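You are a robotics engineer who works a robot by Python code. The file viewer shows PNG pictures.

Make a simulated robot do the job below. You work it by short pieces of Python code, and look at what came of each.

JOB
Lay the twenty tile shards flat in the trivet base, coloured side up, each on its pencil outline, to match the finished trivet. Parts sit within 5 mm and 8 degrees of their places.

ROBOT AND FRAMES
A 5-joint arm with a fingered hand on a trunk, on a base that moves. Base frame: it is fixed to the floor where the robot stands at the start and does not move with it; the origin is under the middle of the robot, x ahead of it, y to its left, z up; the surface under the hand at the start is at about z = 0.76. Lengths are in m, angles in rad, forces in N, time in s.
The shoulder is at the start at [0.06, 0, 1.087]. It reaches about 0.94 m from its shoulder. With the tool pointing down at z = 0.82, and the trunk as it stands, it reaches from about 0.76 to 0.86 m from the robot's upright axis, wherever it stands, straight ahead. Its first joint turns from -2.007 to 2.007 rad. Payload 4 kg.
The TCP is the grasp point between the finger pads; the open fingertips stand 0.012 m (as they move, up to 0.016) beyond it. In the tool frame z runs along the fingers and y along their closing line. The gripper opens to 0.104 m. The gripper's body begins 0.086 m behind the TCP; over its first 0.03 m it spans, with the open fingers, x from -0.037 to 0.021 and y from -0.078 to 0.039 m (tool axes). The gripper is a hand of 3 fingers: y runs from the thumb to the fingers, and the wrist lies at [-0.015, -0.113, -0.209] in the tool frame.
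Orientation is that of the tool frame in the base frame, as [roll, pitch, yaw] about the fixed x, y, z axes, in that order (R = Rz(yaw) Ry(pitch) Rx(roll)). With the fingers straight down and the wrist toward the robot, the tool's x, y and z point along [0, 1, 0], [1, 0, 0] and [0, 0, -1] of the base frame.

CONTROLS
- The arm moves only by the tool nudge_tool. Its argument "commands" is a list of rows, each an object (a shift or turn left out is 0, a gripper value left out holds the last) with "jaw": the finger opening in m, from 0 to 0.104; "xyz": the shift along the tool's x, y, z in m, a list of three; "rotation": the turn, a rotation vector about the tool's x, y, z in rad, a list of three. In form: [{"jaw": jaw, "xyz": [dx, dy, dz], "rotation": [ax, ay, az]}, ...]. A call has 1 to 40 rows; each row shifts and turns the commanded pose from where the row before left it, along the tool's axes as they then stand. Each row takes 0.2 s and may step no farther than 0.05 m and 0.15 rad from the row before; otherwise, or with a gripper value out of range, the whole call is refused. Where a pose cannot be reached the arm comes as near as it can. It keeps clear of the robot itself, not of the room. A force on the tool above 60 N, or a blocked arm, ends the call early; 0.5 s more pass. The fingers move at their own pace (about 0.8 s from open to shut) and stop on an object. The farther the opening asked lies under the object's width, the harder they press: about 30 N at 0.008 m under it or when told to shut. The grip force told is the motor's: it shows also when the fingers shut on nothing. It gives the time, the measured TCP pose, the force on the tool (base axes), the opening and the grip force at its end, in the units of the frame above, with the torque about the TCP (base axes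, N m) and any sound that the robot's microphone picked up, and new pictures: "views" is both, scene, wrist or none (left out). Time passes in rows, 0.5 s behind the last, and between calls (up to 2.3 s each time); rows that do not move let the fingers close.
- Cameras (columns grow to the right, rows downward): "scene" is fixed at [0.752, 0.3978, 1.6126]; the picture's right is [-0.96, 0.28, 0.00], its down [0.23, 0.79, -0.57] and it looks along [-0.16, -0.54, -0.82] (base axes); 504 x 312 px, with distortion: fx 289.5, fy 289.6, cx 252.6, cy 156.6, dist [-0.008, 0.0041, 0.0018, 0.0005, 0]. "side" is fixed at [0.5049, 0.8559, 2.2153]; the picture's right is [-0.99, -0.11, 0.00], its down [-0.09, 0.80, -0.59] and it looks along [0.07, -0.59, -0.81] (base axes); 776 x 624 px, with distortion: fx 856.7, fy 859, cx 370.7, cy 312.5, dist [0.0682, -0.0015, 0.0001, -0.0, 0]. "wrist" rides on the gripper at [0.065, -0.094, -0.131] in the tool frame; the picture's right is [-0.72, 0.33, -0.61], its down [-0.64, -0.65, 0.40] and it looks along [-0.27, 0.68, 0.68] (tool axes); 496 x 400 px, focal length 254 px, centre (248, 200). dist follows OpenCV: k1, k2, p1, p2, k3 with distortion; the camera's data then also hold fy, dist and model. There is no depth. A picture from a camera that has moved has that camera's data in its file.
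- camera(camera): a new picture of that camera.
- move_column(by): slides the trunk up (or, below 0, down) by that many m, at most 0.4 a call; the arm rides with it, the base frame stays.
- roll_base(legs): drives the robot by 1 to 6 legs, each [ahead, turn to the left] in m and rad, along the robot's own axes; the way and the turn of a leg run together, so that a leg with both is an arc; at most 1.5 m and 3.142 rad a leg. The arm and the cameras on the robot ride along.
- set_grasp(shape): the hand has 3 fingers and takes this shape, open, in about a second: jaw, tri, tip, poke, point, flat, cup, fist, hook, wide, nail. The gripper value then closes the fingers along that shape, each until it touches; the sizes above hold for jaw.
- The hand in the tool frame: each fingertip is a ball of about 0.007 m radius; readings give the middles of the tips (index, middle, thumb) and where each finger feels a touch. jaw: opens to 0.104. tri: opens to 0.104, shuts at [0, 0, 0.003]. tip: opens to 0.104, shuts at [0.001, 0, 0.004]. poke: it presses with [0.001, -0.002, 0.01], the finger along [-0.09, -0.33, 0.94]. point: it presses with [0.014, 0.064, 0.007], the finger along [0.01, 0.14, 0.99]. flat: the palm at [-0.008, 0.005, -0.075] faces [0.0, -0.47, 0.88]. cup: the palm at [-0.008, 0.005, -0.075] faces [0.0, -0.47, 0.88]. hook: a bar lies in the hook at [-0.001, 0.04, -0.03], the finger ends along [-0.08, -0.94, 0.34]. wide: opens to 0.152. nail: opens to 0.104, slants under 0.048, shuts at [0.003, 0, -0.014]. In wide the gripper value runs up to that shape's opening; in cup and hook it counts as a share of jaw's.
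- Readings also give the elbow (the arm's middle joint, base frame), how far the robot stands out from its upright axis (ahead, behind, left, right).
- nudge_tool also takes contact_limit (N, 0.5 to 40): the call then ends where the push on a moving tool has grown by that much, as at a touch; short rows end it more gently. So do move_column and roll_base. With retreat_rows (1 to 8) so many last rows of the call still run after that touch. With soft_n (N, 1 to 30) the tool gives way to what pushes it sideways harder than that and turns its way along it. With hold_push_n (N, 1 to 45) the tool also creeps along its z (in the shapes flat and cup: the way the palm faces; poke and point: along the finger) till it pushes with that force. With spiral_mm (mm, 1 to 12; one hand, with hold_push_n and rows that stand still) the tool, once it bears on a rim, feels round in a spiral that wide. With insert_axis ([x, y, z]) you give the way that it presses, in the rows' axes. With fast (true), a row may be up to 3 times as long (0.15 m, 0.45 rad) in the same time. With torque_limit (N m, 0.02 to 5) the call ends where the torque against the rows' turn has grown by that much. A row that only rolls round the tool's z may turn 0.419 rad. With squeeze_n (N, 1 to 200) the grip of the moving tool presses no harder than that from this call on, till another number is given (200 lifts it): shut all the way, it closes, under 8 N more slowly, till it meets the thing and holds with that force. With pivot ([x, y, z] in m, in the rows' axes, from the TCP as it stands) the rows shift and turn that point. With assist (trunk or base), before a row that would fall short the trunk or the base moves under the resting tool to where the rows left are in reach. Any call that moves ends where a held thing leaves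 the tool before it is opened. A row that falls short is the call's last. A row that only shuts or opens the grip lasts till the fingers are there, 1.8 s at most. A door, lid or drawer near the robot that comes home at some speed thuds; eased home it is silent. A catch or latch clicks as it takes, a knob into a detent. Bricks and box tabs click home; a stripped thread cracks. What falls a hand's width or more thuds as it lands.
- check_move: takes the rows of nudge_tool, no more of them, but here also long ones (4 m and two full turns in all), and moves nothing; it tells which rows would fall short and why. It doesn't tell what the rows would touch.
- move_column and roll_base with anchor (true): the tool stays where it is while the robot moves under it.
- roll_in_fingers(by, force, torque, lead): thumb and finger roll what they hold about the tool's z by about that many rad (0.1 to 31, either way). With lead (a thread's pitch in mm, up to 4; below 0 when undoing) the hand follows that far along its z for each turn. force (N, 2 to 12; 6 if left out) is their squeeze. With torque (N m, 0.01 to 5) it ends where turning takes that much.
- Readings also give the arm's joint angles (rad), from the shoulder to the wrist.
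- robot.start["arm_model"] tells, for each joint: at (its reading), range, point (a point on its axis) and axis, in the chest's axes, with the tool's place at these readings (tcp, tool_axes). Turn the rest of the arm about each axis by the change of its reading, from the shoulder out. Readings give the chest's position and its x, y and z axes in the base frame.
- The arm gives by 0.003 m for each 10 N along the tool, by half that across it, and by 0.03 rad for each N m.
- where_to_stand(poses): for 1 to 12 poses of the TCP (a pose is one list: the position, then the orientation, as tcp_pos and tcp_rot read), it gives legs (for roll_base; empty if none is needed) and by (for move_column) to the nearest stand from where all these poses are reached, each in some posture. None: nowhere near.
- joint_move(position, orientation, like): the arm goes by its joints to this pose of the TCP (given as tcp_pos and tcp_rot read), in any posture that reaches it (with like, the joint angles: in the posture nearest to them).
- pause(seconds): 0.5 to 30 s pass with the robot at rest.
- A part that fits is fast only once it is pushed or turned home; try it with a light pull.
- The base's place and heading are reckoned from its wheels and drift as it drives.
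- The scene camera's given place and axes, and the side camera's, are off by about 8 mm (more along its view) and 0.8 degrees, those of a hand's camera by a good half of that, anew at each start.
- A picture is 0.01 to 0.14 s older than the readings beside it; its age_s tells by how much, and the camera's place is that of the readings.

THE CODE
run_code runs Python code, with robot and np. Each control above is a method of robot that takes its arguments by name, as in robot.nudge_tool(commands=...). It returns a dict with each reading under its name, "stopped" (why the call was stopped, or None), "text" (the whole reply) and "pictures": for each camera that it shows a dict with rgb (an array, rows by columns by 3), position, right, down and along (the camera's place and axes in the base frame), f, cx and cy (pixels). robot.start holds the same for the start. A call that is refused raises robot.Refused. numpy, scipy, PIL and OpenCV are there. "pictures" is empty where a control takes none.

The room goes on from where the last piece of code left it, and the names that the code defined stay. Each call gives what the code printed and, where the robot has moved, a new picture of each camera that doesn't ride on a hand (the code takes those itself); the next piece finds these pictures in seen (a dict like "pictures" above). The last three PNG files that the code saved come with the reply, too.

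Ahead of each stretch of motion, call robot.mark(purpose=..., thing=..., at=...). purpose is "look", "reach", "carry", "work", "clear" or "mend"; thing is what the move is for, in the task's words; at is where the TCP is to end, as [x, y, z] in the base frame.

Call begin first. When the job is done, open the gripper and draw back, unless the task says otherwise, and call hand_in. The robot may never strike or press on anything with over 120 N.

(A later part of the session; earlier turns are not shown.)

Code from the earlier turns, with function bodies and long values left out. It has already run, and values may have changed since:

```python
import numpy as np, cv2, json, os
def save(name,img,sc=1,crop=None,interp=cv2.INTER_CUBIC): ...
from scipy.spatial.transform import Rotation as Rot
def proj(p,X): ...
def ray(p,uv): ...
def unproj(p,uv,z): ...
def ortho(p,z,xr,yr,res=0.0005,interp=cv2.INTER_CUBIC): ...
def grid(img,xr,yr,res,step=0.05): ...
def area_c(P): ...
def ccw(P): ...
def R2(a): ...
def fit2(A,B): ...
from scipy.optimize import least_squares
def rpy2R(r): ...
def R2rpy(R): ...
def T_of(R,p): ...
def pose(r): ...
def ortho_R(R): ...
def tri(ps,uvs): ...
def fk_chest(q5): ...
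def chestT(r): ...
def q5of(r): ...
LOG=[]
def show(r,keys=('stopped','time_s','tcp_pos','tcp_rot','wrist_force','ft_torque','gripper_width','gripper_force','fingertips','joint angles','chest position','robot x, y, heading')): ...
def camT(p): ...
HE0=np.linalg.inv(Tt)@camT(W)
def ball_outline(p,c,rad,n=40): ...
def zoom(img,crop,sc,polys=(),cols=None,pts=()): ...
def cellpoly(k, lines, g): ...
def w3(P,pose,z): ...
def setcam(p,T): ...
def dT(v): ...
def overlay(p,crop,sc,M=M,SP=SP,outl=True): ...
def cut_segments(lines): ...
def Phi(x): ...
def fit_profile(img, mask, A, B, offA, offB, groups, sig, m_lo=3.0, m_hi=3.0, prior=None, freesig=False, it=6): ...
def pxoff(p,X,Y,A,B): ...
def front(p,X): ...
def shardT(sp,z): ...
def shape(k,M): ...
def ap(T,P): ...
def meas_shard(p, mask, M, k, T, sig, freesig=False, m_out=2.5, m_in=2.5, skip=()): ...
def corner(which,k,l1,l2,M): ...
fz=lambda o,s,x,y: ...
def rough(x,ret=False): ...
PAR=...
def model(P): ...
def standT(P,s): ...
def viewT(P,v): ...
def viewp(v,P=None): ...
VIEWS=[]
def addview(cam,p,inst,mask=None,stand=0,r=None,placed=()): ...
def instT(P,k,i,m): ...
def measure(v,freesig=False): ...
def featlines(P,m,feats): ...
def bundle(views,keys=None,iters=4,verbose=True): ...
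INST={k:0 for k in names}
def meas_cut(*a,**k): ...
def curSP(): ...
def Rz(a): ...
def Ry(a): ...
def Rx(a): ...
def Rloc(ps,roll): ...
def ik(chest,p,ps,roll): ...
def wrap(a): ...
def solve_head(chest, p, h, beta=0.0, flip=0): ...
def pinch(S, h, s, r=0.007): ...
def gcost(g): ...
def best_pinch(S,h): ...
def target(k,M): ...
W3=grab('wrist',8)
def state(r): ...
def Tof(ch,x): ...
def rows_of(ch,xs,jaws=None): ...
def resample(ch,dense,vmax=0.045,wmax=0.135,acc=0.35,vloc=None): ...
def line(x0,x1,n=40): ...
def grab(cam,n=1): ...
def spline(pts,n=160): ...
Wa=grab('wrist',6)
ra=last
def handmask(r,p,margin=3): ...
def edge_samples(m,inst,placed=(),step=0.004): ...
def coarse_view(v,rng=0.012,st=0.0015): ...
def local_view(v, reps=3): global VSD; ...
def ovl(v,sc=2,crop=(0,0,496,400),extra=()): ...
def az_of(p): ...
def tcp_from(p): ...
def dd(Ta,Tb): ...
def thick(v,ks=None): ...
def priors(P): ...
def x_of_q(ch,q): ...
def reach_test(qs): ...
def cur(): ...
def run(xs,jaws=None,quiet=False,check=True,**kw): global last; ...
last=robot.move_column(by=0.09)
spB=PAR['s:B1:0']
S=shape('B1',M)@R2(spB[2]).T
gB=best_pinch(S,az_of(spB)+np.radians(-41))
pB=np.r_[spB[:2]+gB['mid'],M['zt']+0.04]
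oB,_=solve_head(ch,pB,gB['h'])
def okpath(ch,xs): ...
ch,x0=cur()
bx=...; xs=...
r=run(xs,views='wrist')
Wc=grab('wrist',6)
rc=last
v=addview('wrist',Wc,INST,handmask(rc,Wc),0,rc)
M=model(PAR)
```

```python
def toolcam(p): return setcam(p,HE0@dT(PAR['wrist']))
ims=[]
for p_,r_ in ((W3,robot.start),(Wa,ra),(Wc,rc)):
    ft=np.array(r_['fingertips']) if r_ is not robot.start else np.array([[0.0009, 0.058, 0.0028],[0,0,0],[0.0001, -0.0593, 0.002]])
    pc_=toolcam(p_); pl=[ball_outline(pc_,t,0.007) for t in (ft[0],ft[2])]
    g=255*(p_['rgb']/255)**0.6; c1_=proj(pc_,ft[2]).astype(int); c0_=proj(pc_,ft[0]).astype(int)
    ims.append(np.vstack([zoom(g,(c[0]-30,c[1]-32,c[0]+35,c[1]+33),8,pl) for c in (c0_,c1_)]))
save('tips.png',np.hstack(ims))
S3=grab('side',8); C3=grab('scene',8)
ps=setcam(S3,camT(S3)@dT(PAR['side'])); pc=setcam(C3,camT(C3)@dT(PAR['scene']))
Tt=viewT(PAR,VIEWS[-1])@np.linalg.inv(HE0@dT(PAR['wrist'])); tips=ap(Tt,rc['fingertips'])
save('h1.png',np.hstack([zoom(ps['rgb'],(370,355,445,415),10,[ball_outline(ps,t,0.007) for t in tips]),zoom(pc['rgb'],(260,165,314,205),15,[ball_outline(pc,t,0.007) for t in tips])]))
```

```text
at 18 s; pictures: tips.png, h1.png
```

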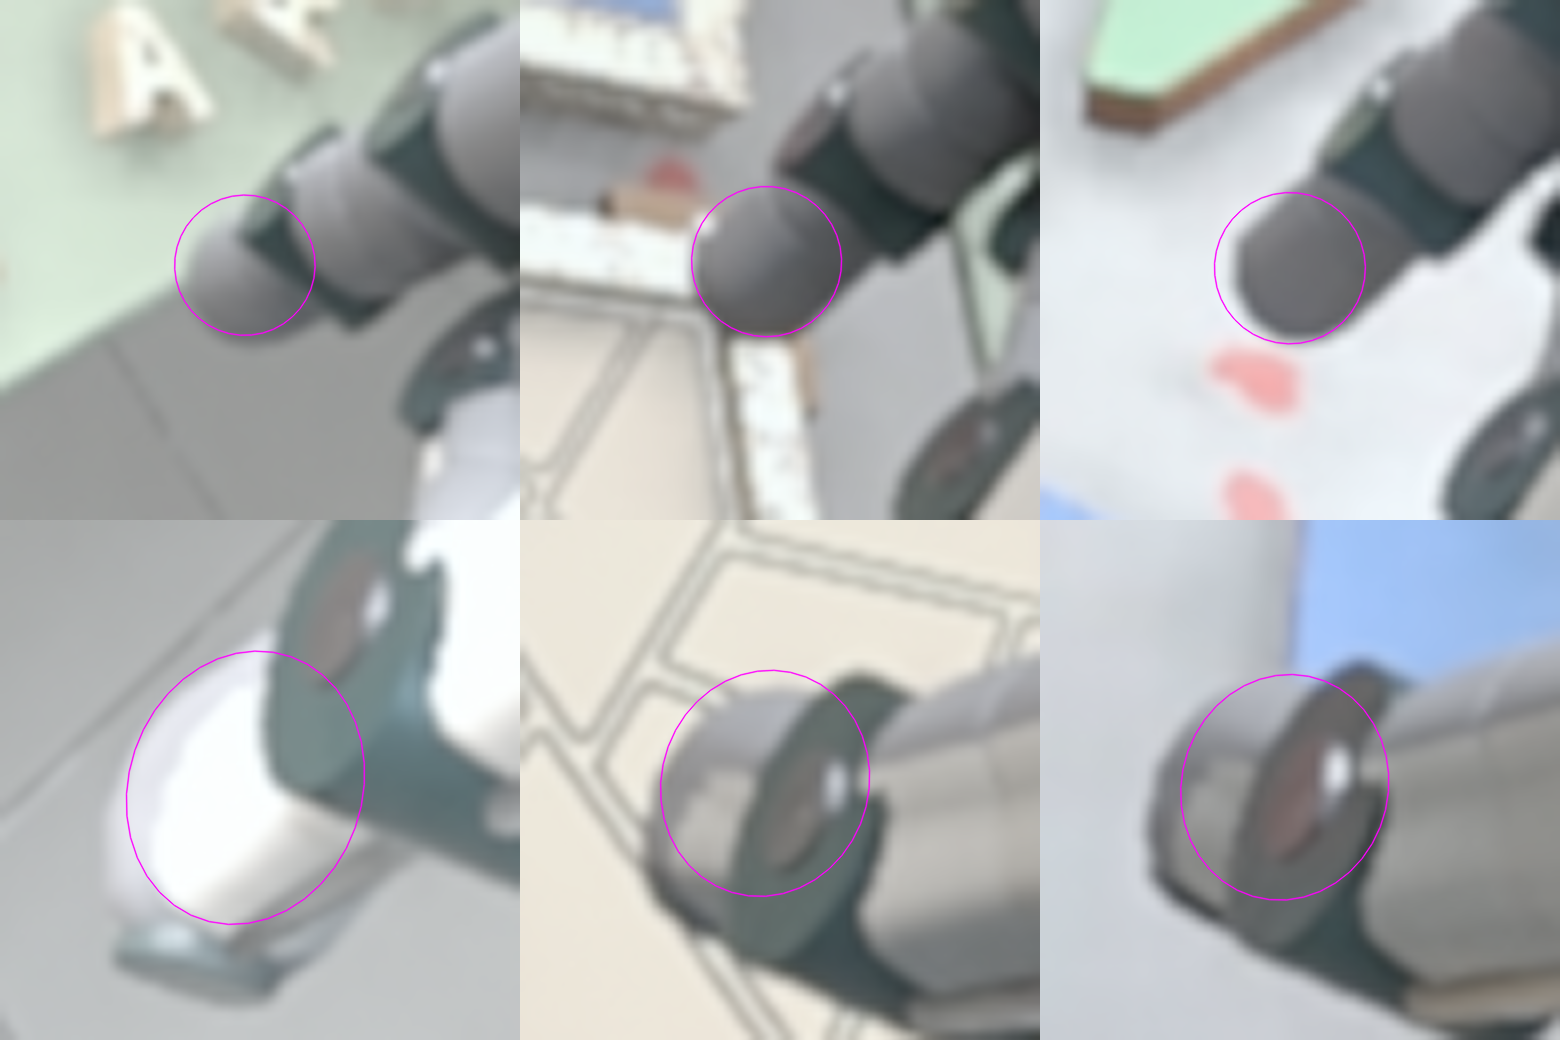

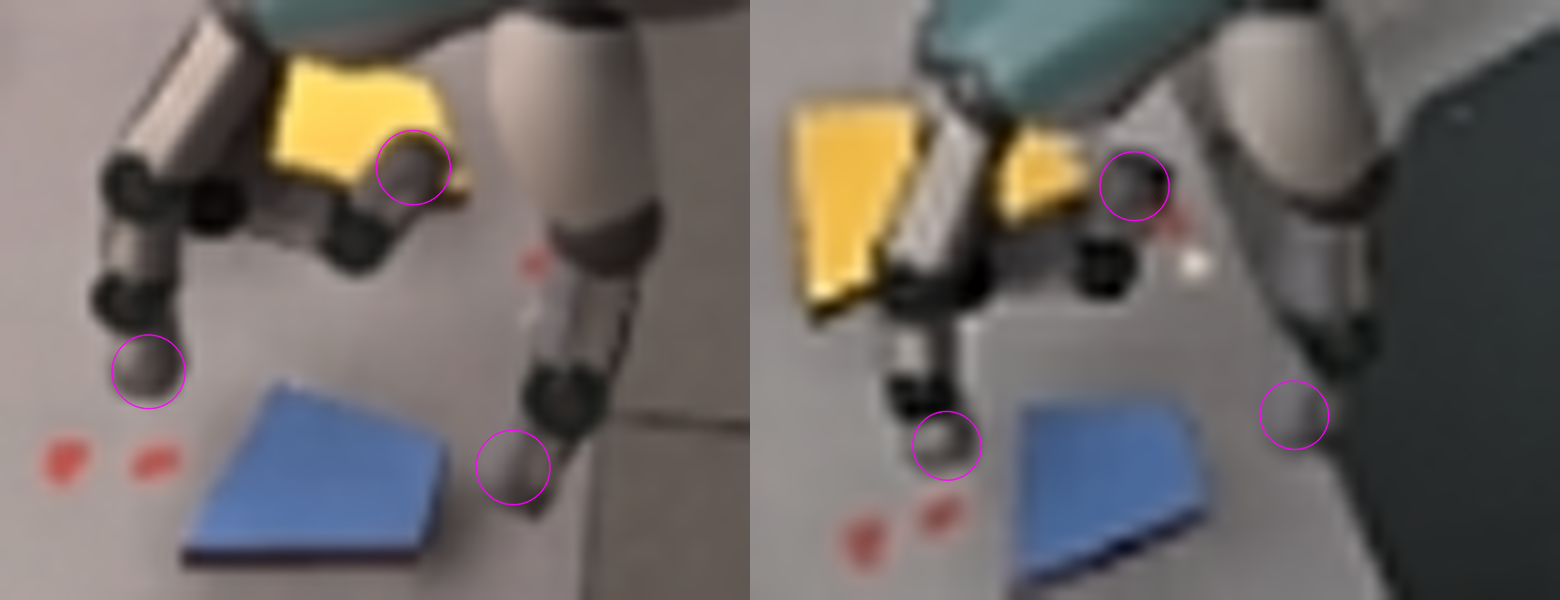

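```python
PC=np.array([0,-0.001,0.005])
def x_at(ch,c,h,beta=0.0,flip=0,pc=None):
    pc=PC if pc is None else pc; p=np.array(c,float)
    for i in range(3):
        o,e=solve_head(ch,p,h,beta,flip); p=np.array(c)-ik(ch,p,*o)[1][:3,:3]@pc
    assert e<2e-3,e
    return np.r_[p,o]
def true_tool(v): return viewT(PAR,v)@np.linalg.inv(HE0@dT(PAR['wrist']))
ch,x0=cur(); spB=PAR['s:B1:0']; S=shape('B1',M)@R2(spB[2]).T; gB=best_pinch(S,az_of(spB)+np.radians(-41)); print(gB)
print('view says tool is off by',dd(tcp_from(Wc),true_tool(VIEWS[-1])))
cB=spB[:2]+gB['mid']
x1=x_at(ch,np.r_[cB,M['zt']+0.016],gB['h']); x2=x_at(ch,np.r_[cB,M['zt']+0.003],gB['h'])
xs=np.r_[line(x0,x1,6),line(x1,x2,11)[1:]]
r=run(xs,contact_limit=2.0,views='wrist'); print(r['text'])
print((np.linalg.inv(pose(r))@camT(r['pictures']['wrist'])).round(4)[:3,3])
Wd_=grab('wrist',6); rd=last
v=addview('wrist',Wd_,INST,handmask(rd,Wd_),0,rd); local_view(v); print(PAR['v:%d'%v['id']])
bundle(VIEWS,iters=2,verbose=False); M=model(PAR)
print('ball heights over table',(ap(true_tool(v),rd['fingertips'])[:,2]-M['zt']).round(4),M['zt'])
save('ov2.png',ovl(v,5,(150,170,350,370)))
S3=grab('side',4); C3=grab('scene',4)
save('h1.png',np.hstack([zoom(S3['rgb'],(370,365,445,425),10),zoom(C3['rgb'],(258,170,312,210),15)]))
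```

```text
{'mid': array([-0.00193699, -0.00059386]), 'w': np.float64(0.03983669334315948), 'ob': array([-0.1632335 ,  0.08717826]), 'corner': np.float64(0.006958716128213289), 'edges': (np.int64(3), np.int64(1)), 'off': np.float64(-0.00010914722470145577), 's': np.float64(-0.000999999999999987), 'h': np.float64(-0.21871971806908336)}
view says tool is off by (array([-0.1,  0.2, -0.5]), array([-0.1, -0.6, -2.1]))
n15 err mm/mrad [ 0.5 -0.1  4.3  4.8  3.4] off [ 2.1  1.6 -1.1] stopped stopped in row 15: the force on the tool changed by as much as was asked; the commanded pose now lies on the row's line, as far along as the tool got; time_s 21.7; wrist_force [0.5, 0.3, 2.6]; gripper_width 0.0589; gripper_force 0.1; fingertips [[0.0005, 0.035, 0.0049], [-0.0098, -0.0046, -0.0472], [-0.0007, -0.0371, 0.0026]]
   >> touch: [[-0.0046, 0.0396, 0.0104], -, -]
   >> stopped in row 15: the force on the tool changed by as much as was asked; the commanded pose now lies on the row's line, as far along as the tool got
time_s: 21.7
tcp_pos: [0.536, 0.0088, 0.7718]
tcp_rot: [-3.134, -0.574, 1.347]
wrist_force: [0.5, 0.3, 2.6]
ft_torque: [-0.02, -0.06, 0.05]
gripper_width: 0.0589
gripper_force: 0.1
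shape: tip
fingertips: [[0.0005, 0.035, 0.0049], [-0.0098, -0.0046, -0.0472], [-0.0007, -0.0371, 0.0026]]
touch: [[-0.0046, 0.0396, 0.0104], -, -]
joint angles: [-1.19, 1.51, 0.0, 2.037, 0.0, -1.237, 0.826]
elbow: [0.4953, -0.0467, 1.2817]
joints allow a turn about the tool's z of: [0.0, 0.0]
trunk travel left (down, up): [-0.811, 0.179]
robot x, y, heading: [0.1378, -0.1389, -0.783]
stands out: [0.286, 0.286, 0.417, 0.326]
chest position: [0.1402, -0.1393, 1.2973]
chest axes: [[0.7085, -0.7057, 0.0001], [0.7057, 0.7085, -0.0001], [0.0, 0.0001, 1.0]]
stopped in row 15: the force on the tool changed by as much as was asked; the commanded pose now lies on the row's line, as far along as the tool got
[ 0.0666 -0.0948 -0.1304]
[ 1.66893601e-04 -6.88462808e-05 -2.85346065e-04  2.32406430e-03
 -4.65364170e-04 -2.81905272e-04]
ball heights over table [0.0075 0.0458 0.009 ] 0.7602791595652058
at 22 s; pictures: scene, side, ov2.png, h1.png
```

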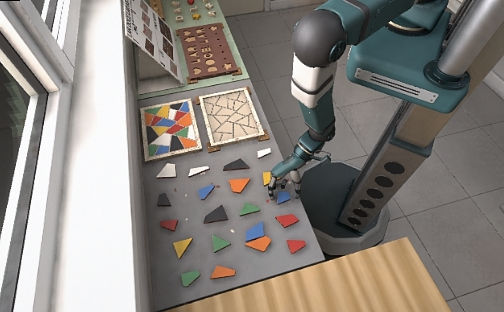

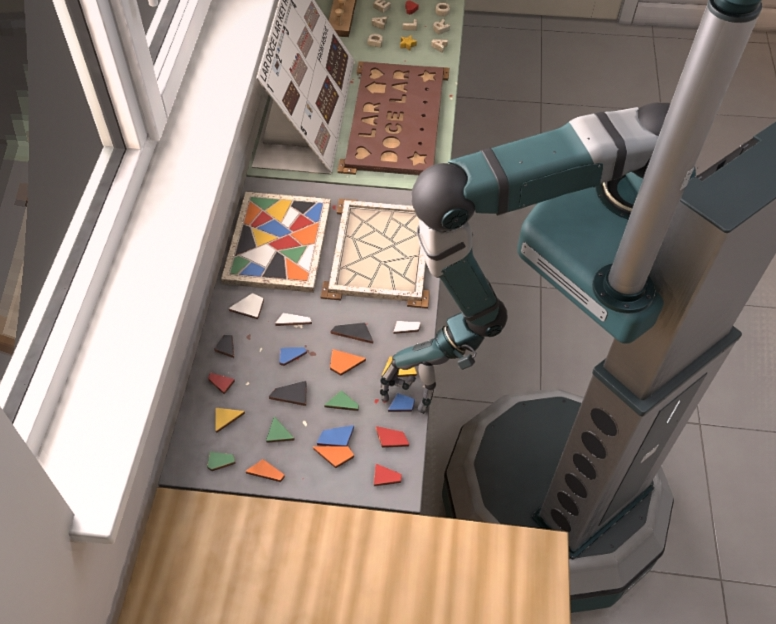

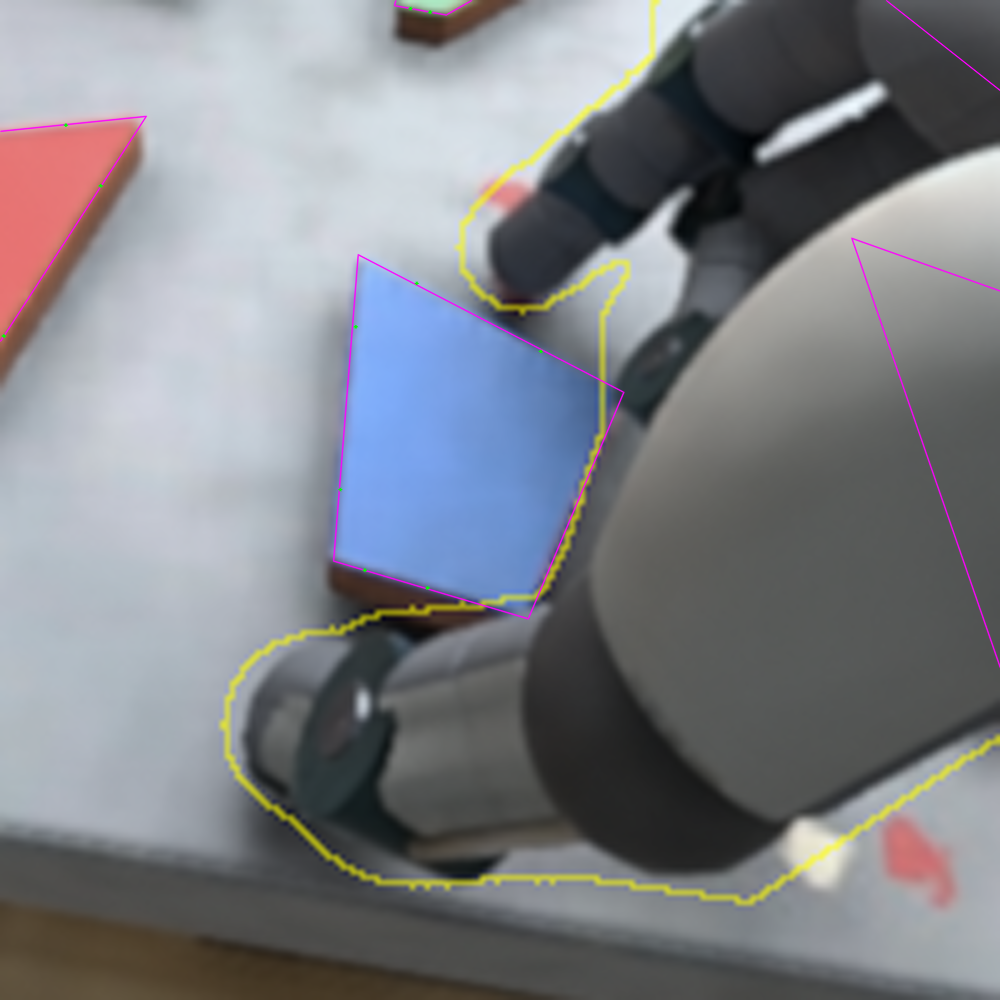

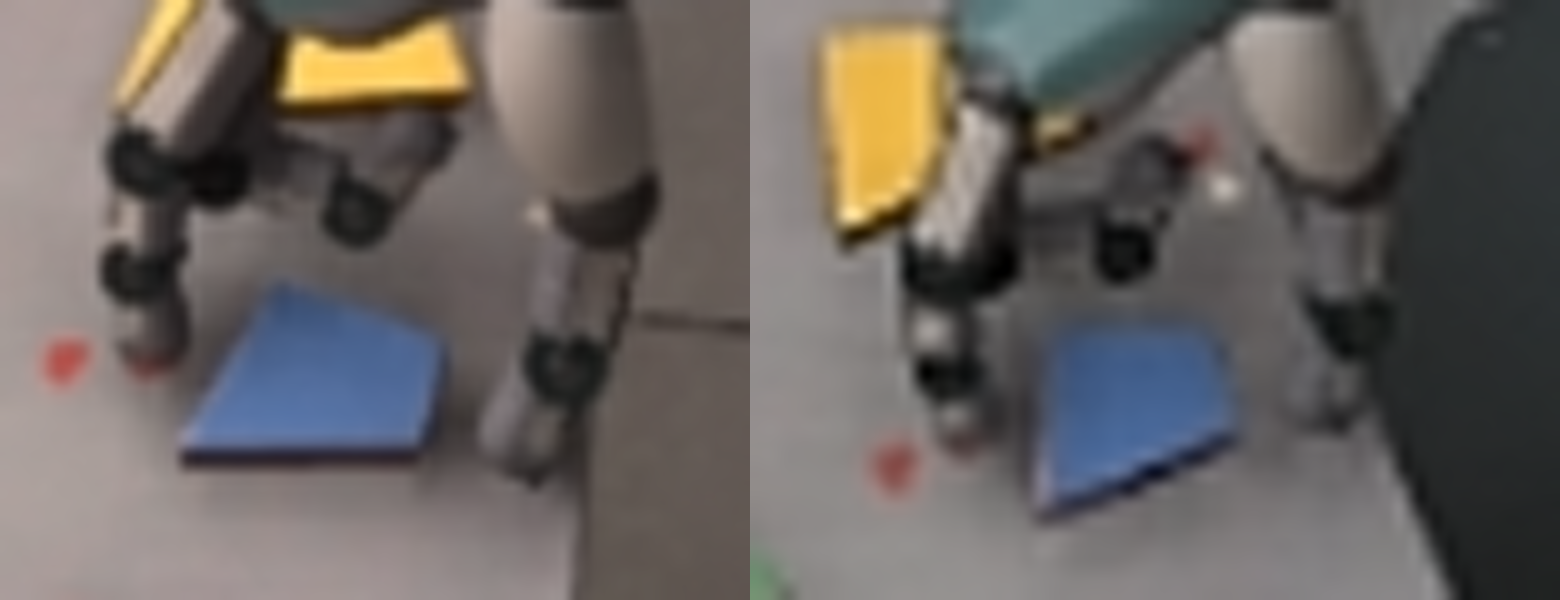

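```python
def fit_shard(views,k,T0,sd,reps=3,skips=None,m_out=2.5):
    # views: list of (picture with true pose, mask, sigma); T0 prior pose of the top face; sd: 6 prior widths in world axes
    m=model(PAR); S=shape(k,m); x=np.zeros(6); sd=np.array(sd)
    def TT(x): return T_of(Rot.from_rotvec(x[3:]).as_matrix()@T0[:3,:3],T0[:3,3]+x[:3])
    for rep in range(reps):
        ms=[]
        for vi,(p,mask,sig) in enumerate(views):
            wide=1.0 if rep<reps-1 else 0
            for e in meas_shard(p,mask,m,k,TT(x),sig,m_out=m_out+wide,m_in=2.5+wide,skip=() if skips is None else skips[vi]):
                if e['se']<0.5 and abs(e['shift'][0])<4: e['vi']=vi; e['rays']=ray(p,e['pts']); e['sd']=np.hypot(e['se']*1.4,0.08+0.8/e['L']); ms.append(e)
        def res(x):
            X=ap(TT(x),S); r=[]
            for e in ms:
                p=views[e['vi']][0]; i=e['f'][2]; N=np.cross(X[i]-p['position'],X[(i+1)%len(S)]-p['position']); N/=np.hypot(N@p['right'],N@p['down'])
                r+=list(e['rays']@N*p['f']/e['sd'])
            return np.array(r)
        def full(x):
            r=res(x); return np.r_[np.sign(r)*np.sqrt(2*9*(np.sqrt(1+r*r/9)-1)),x/sd]
        o=least_squares(full,x,x_scale=[1e-3]*3+[0.02]*3); x=o.x
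    cov=np.linalg.inv(o.jac.T@o.jac); r=res(x).reshape(-1,2)
    for e,rr in zip(ms,r): e['res']=rr*e['sd']
    return TT(x),np.sqrt(np.diag(cov)),ms
def desc(T,zref):
    n=T[:3,2]; return 'xy %s top %.1f yaw %.1f tilt(%.1f,%.1f)'%((T[:2,3]*1e3).round(1),(T[2,3]-zref)*1e3,np.degrees(np.arctan2(T[1,0]-T[0,1],T[0,0]+T[1,1])),np.degrees(n[0]),np.degrees(n[1]))
def look(exclude=(),n=5,keep=True):
    p=grab('wrist',n); inst={k:i for k,i in INST.items() if k not in exclude}
    v=addview('wrist',p,inst,handmask(last,p),0,last,placed=[k for k,i in INST.items() if i>=100]); return v
def shard_mask(v,k,T,grow=4):
    m=model(PAR); p=viewp(v); X=ap(T,shape(k,m)); uv=proj(p,np.r_[X,X-T[:3,2]*m['th']]); mk=np.zeros(p['rgb'].shape[:2],np.uint8)
    cv2.fillConvexPoly(mk,cv2.convexHull(np.round(uv).astype(np.int32)),1); return cv2.dilate(mk,np.ones((2*grow+1,)*2,np.uint8))>0
def outline3(p,k,T):
    m=model(PAR); return proj(p,ap(T,shape(k,m)))
ch,x0=cur(); x1=x0+[0,0,0.0007,0,0]
r=run(np.array([x0,x1,x1]),[None,None,0.0],squeeze_n=3.0)
v=look(['B1']); local_view(v); TB=instT(PAR,'B1',0,M); print('before',desc(TB,M['zt']))
TB,sd,ms=fit_shard([(viewp(v),v['mask'],0.85)],'B1',TB,[0.005]*3+[0.1]*3); print(desc(TB,M['zt']),(sd*1e3).round(1),[e['res'].round(2) for e in ms])
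print('ball heights',(ap(true_tool(v),last['fingertips'])[:,2]-M['zt']).round(4))
save('ov2.png',ovl(v,5,(150,170,350,370),[outline3(viewp(v),'B1',TB)]))
S3=grab('side',4); C3=grab('scene',4)
save('h1.png',np.hstack([zoom(S3['rgb'],(370,365,445,425),10),zoom(C3['rgb'],(258,170,312,210),15)]))
```

```text
n2 err mm/mrad [-0.8 -2.3  1.5  0.8 -3.1] off [-0.7 -0.5  0.4] stopped None; time_s 22.6; wrist_force [-0.4, 0.9, 0.2]; gripper_width 0.0449; gripper_force 0.0; fingertips [[-0.0001, 0.0277, 0.0043], [-0.0098, -0.0046, -0.0472], [0.0003, -0.031, 0.0032]]
before xy [537.2  12.8] top 7.8 yaw 7.5 tilt(0.0,0.0)
xy [536.3  13.1] top 7.1 yaw 7.6 tilt(1.7,3.0) [ 3.2  0.4  4.  45.2 88.9  4.9] [array([-0.,  0.]), array([ 0.02, -0.02])]
ball heights [0.0086 0.0468 0.01  ]
at 23 s; pictures: scene, side, ov2.png, h1.png
```

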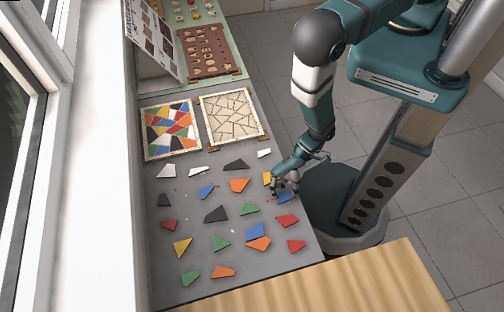

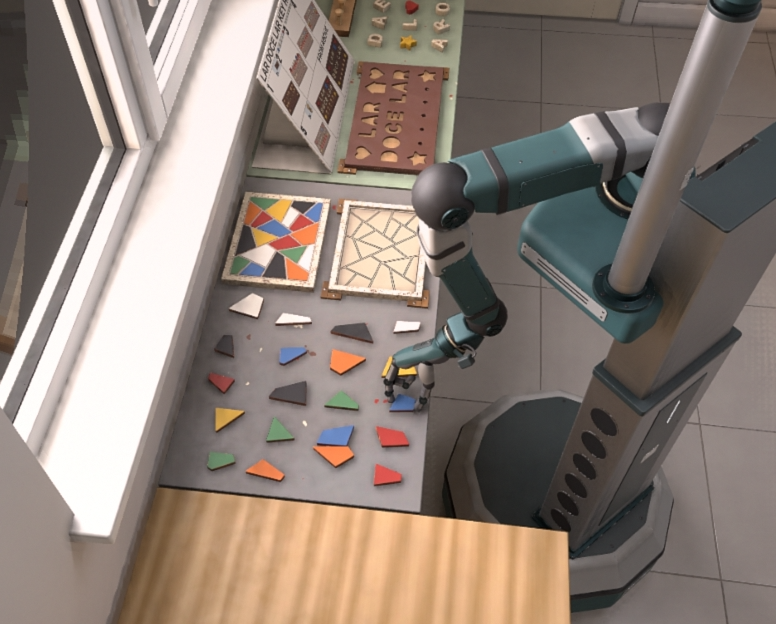

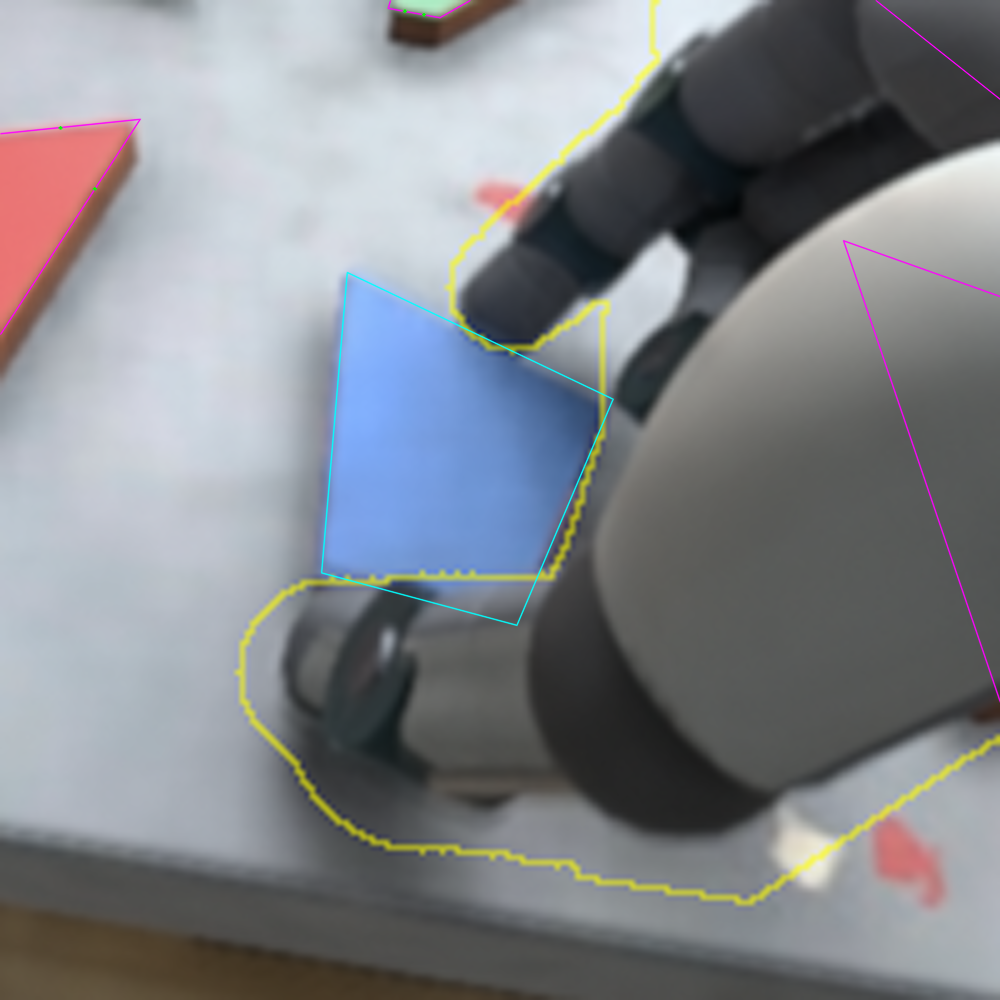

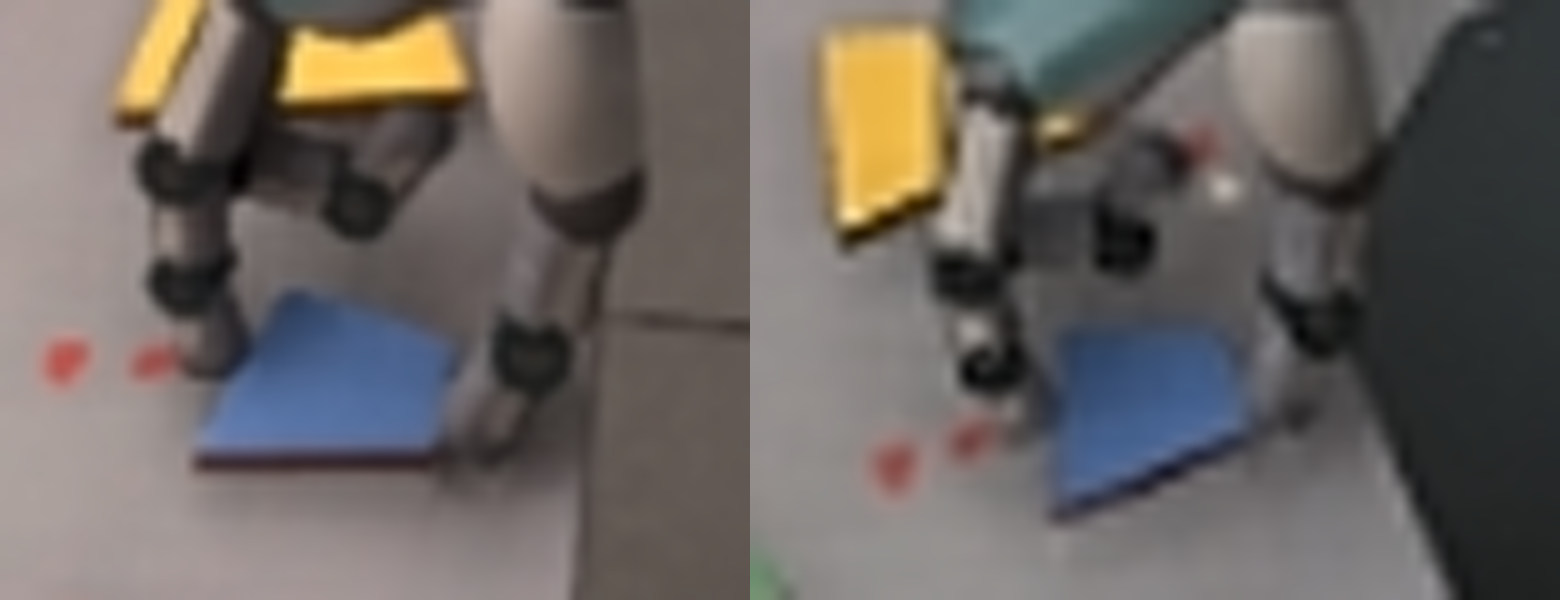

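```python
VIEWS.pop(); 
last=robot.pause(seconds=0.5); print(last['text'])
v=look(['B1']); local_view(v)
print('ball heights',(ap(true_tool(v),last['fingertips'])[:,2]-M['zt']).round(4))
pc_=toolcam(v['p']); ft=np.array(last['fingertips'])
im=zoom(255*(v['p']['rgb']/255)**0.7,(180,150,340,360),6,[ball_outline(pc_,t,0.007) for t in ft])
for x in range(180,340,10): cv2.putText(im,str(x),((x-180)*6-8,12),0,0.4,(255,255,0),1); cv2.line(im,((x-180)*6+3,14),((x-180)*6+3,24),(255,255,0))
for y in range(160,360,10): cv2.putText(im,str(y),(0,(y-150)*6+6),0,0.4,(255,255,0),1); cv2.line(im,(28,(y-150)*6+3),(38,(y-150)*6+3),(255,255,0))
save('ov2.png',im)
```

```text
time_s: 23.4
tcp_pos: [0.5345, 0.009, 0.7735]
tcp_rot: [-3.135, -0.572, 1.346]
wrist_force: [-0.5, -1.1, -0.6]
mean force: [-0.12, -0.06, 0.44]
ft_torque: [0.01, 0.0, 0.04]
gripper_width: 0.0343
gripper_force: 3.0
shape: tip
fingertips: [[-0.0004, 0.0224, 0.0038], [-0.0095, -0.0044, -0.0507], [0.0006, -0.0283, 0.0025]]
touch: [[0.0005, 0.0181, 0.0051], -, [-0.0001, -0.0217, 0.0055]]
joint angles: [-1.189, 1.508, 0.0, 2.04, 0.0, -1.237, 0.824]
elbow: [0.4962, -0.0455, 1.2819]
trunk travel left (down, up): [-0.811, 0.179]
robot x, y, heading: [0.1379, -0.1389, -0.783]
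stands out: [0.286, 0.286, 0.41, 0.326]
chest position: [0.1404, -0.1392, 1.2973]
chest axes: [[0.7085, -0.7058, 0.0], [0.7058, 0.7085, -0.0002], [0.0002, 0.0002, 1.0]]
ball heights [0.0088 0.0498 0.0106]
at 23 s; pictures: scene, side, ov2.png
```

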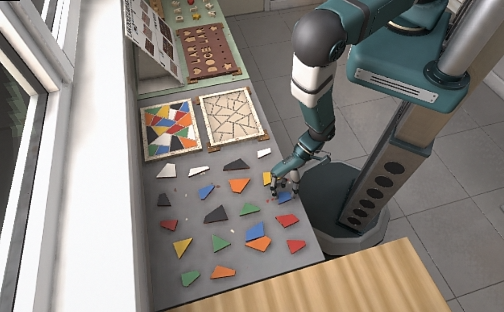

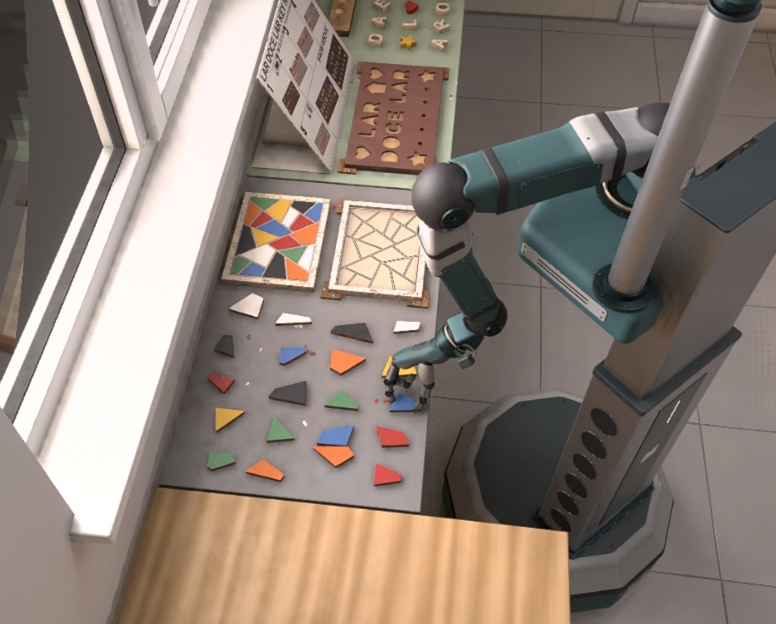

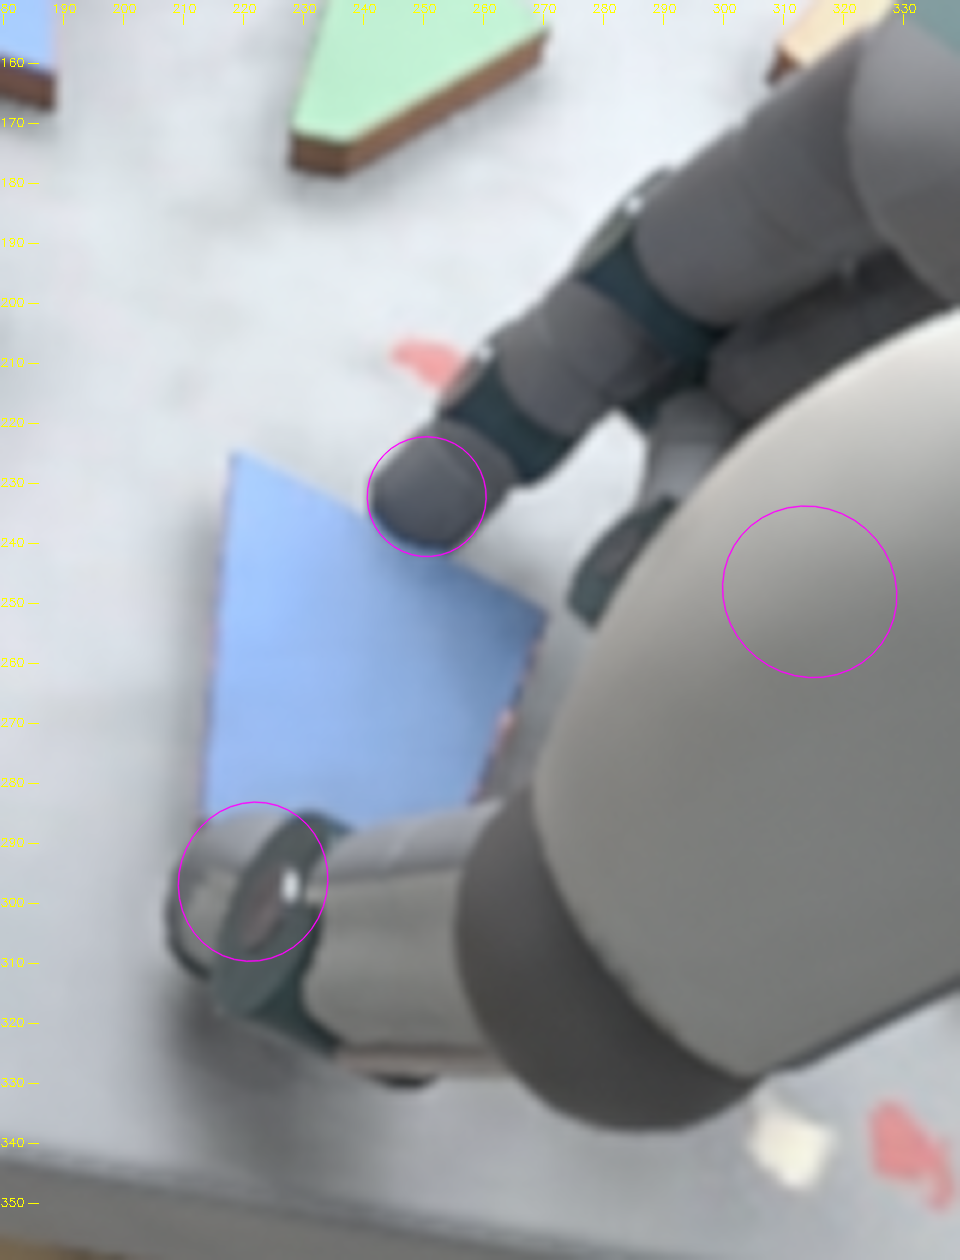

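```python
def handmask(r,p,margin=1):
    mk=np.zeros((400,496),np.uint8); pc=toolcam(p); ft=np.array(r['fingertips']); ti=proj(pc,ft[0]); tt=proj(pc,ft[2]); e=tt[1]-296
    def poly(P): cv2.fillPoly(mk,[np.round(np.array(P,float)*8).astype(np.int32)],1,8,3)
    poly([(267,281),(270,267),(275,257),(272,250),(274,241),(285,230),(283,218),(290,190),(321,155),(330,144),(342,136),(400,140),(496,163),(496,400),(478,400),(430,362),(400,325),(388,288),(340,315),(308,333),(292,345),(272,343),(256,322),(252,300)])
    poly([tt+(-17,6),tt+(-13,-8),tt+(-4,-13),tt+(7,-13-0.28*max(e,0)),tt+(16,-11-0.36*max(e,0)),(260,282+0.28*min(e,30)),(270,278),(280,345),(250,334+0.6*e),tt+(14,31),tt+(-8,24)])
    cv2.circle(mk,tuple(np.round(ti*8).astype(int)),int(10.3*8),1,-1,8,3)
    f=ti-np.array([250.5,232])
    poly([ti+(-4,-10),ti+(2,-17),ti+(10,-27),np.array([283,180])+0.35*f,np.array([292,174])+0.3*f,(322,153),(330,200),(285,222),np.array([271,229])+0.8*f,ti+(13,2),ti+(7,7)])
    return cv2.dilate(mk,cv2.getStructuringElement(cv2.MORPH_ELLIPSE,(2*margin+1,)*2))>0
v=VIEWS[-1]; v['mask']=handmask(last,v['p'])
def flat_fit(v,k,T0,z,rng=0.0,extra=()):
    T0=shardT([T0[0,3],T0[1,3],np.arctan2(T0[1,0],T0[0,0])],z)
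    return fit_shard([(viewp(v),v['mask'],0.85)]+list(extra),k,T0,[0.005,0.005,1e-5,1e-4,1e-4,0.1],reps=4)
TB,sd,ms=flat_fit(v,'B1',instT(PAR,'B1',0,M)@T_of(np.eye(3),[-0.003,0,0]),M['zt']+M['th']); print(desc(TB,M['zt']),(sd*1e3).round(1),[e['res'].round(2) for e in ms])
save('ov1.png',ovl(v,4,(150,170,350,370),[outline3(viewp(v),'B1',TB)]))
Hand=np.linalg.inv(true_tool(v))@TB
PC=np.array([0,-0.002,0.0035])
ch,x0=cur(); T0_=Tof(ch,x0); c0=ap(T0_,[PC])[0]; h0=np.arctan2(T0_[1,1],T0_[0,1]); print(c0,np.degrees(h0),T0_[2,1])
def yaw_of(T): return np.arctan2(T[1,0]-T[0,1],T[0,0]+T[1,1])
def need_turn(ch,x,Tsh,k):
    # yaw still missing if the shard were carried to its outline with the hand's present pitch and roll
    tg=target(k,model(PAR)); H=np.linalg.inv(Tof(ch,x))@Tsh; p=x[:3].copy()
    for i in range(6):
        Ts=ik(ch,p,x[3],x[4])[1]@H; p[:2]+=tg[:2]-Ts[:2,3]
    return wrap(tg[2]-yaw_of(Ts))
dn=need_turn(ch,x0,TB,'B1'); print('need',np.degrees(dn))
n=8; u=np.linspace(0,1,n+1); u=u*u*(3-2*u)*0.5+u*0.5
xs=np.array([x_at(ch,c0+[0,0,-0.0012*min(1,2*t)],h0+dn*t,-0.02*min(1,2*t)) for t in u]); xs[0]=x0
robot.mark(purpose='work',thing='small blue shard',at=[float(a) for a in xs[-1][:3]])
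r=run(xs,squeeze_n=2.0)
v=look(['B1']); local_view(v)
print('ball heights',(ap(true_tool(v),last['fingertips'])[:,2]-M['zt']).round(4))
Tg=T_of(Rz(dn),c0-Rz(dn)@c0)@TB
save('ov2.png',ovl(v,4,(150,170,350,370),[outline3(viewp(v),'B1',Tg),outline3(viewp(v),'B1',true_tool(v)@Hand)]))
S3=grab('side',4); C3=grab('scene',4)
save('h1.png',np.hstack([zoom(S3['rgb'],(370,365,445,425),10),zoom(C3['rgb'],(258,170,312,210),15)]))
```

```text
xy [534.8  13.2] top 7.8 yaw 7.8 tilt(0.0,0.0) [0.2 0.1 0.  0.1 0.1 5. ] [array([-0.17, -0.07]), array([-0.75, -2.37]), array([-0.12, -0.27])]
[0.53303492 0.01268409 0.76914197] -12.42207503934014 -0.006184142185543173
need 30.939445586821602
n8 err mm/mrad [ 1.3 -2.   1.7 -4.3 -0.1] off [-0.2 -0.9  0.6] stopped None; time_s 25.5; wrist_force [1.4, 0.2, 0.0]; gripper_width 0.0344; gripper_force 1.7; fingertips [[-0.0004, 0.0224, 0.0038], [-0.0082, -0.0037, -0.0519], [-0.0014, -0.0287, 0.003]]
   >> touch: [[0.0011, 0.0173, 0.004], -, [0.0, -0.0217, 0.0028]]
ball heights [0.0085 0.0625 0.0079]
at 26 s; pictures: scene, side, ov1.png, ov2.png, h1.png
```

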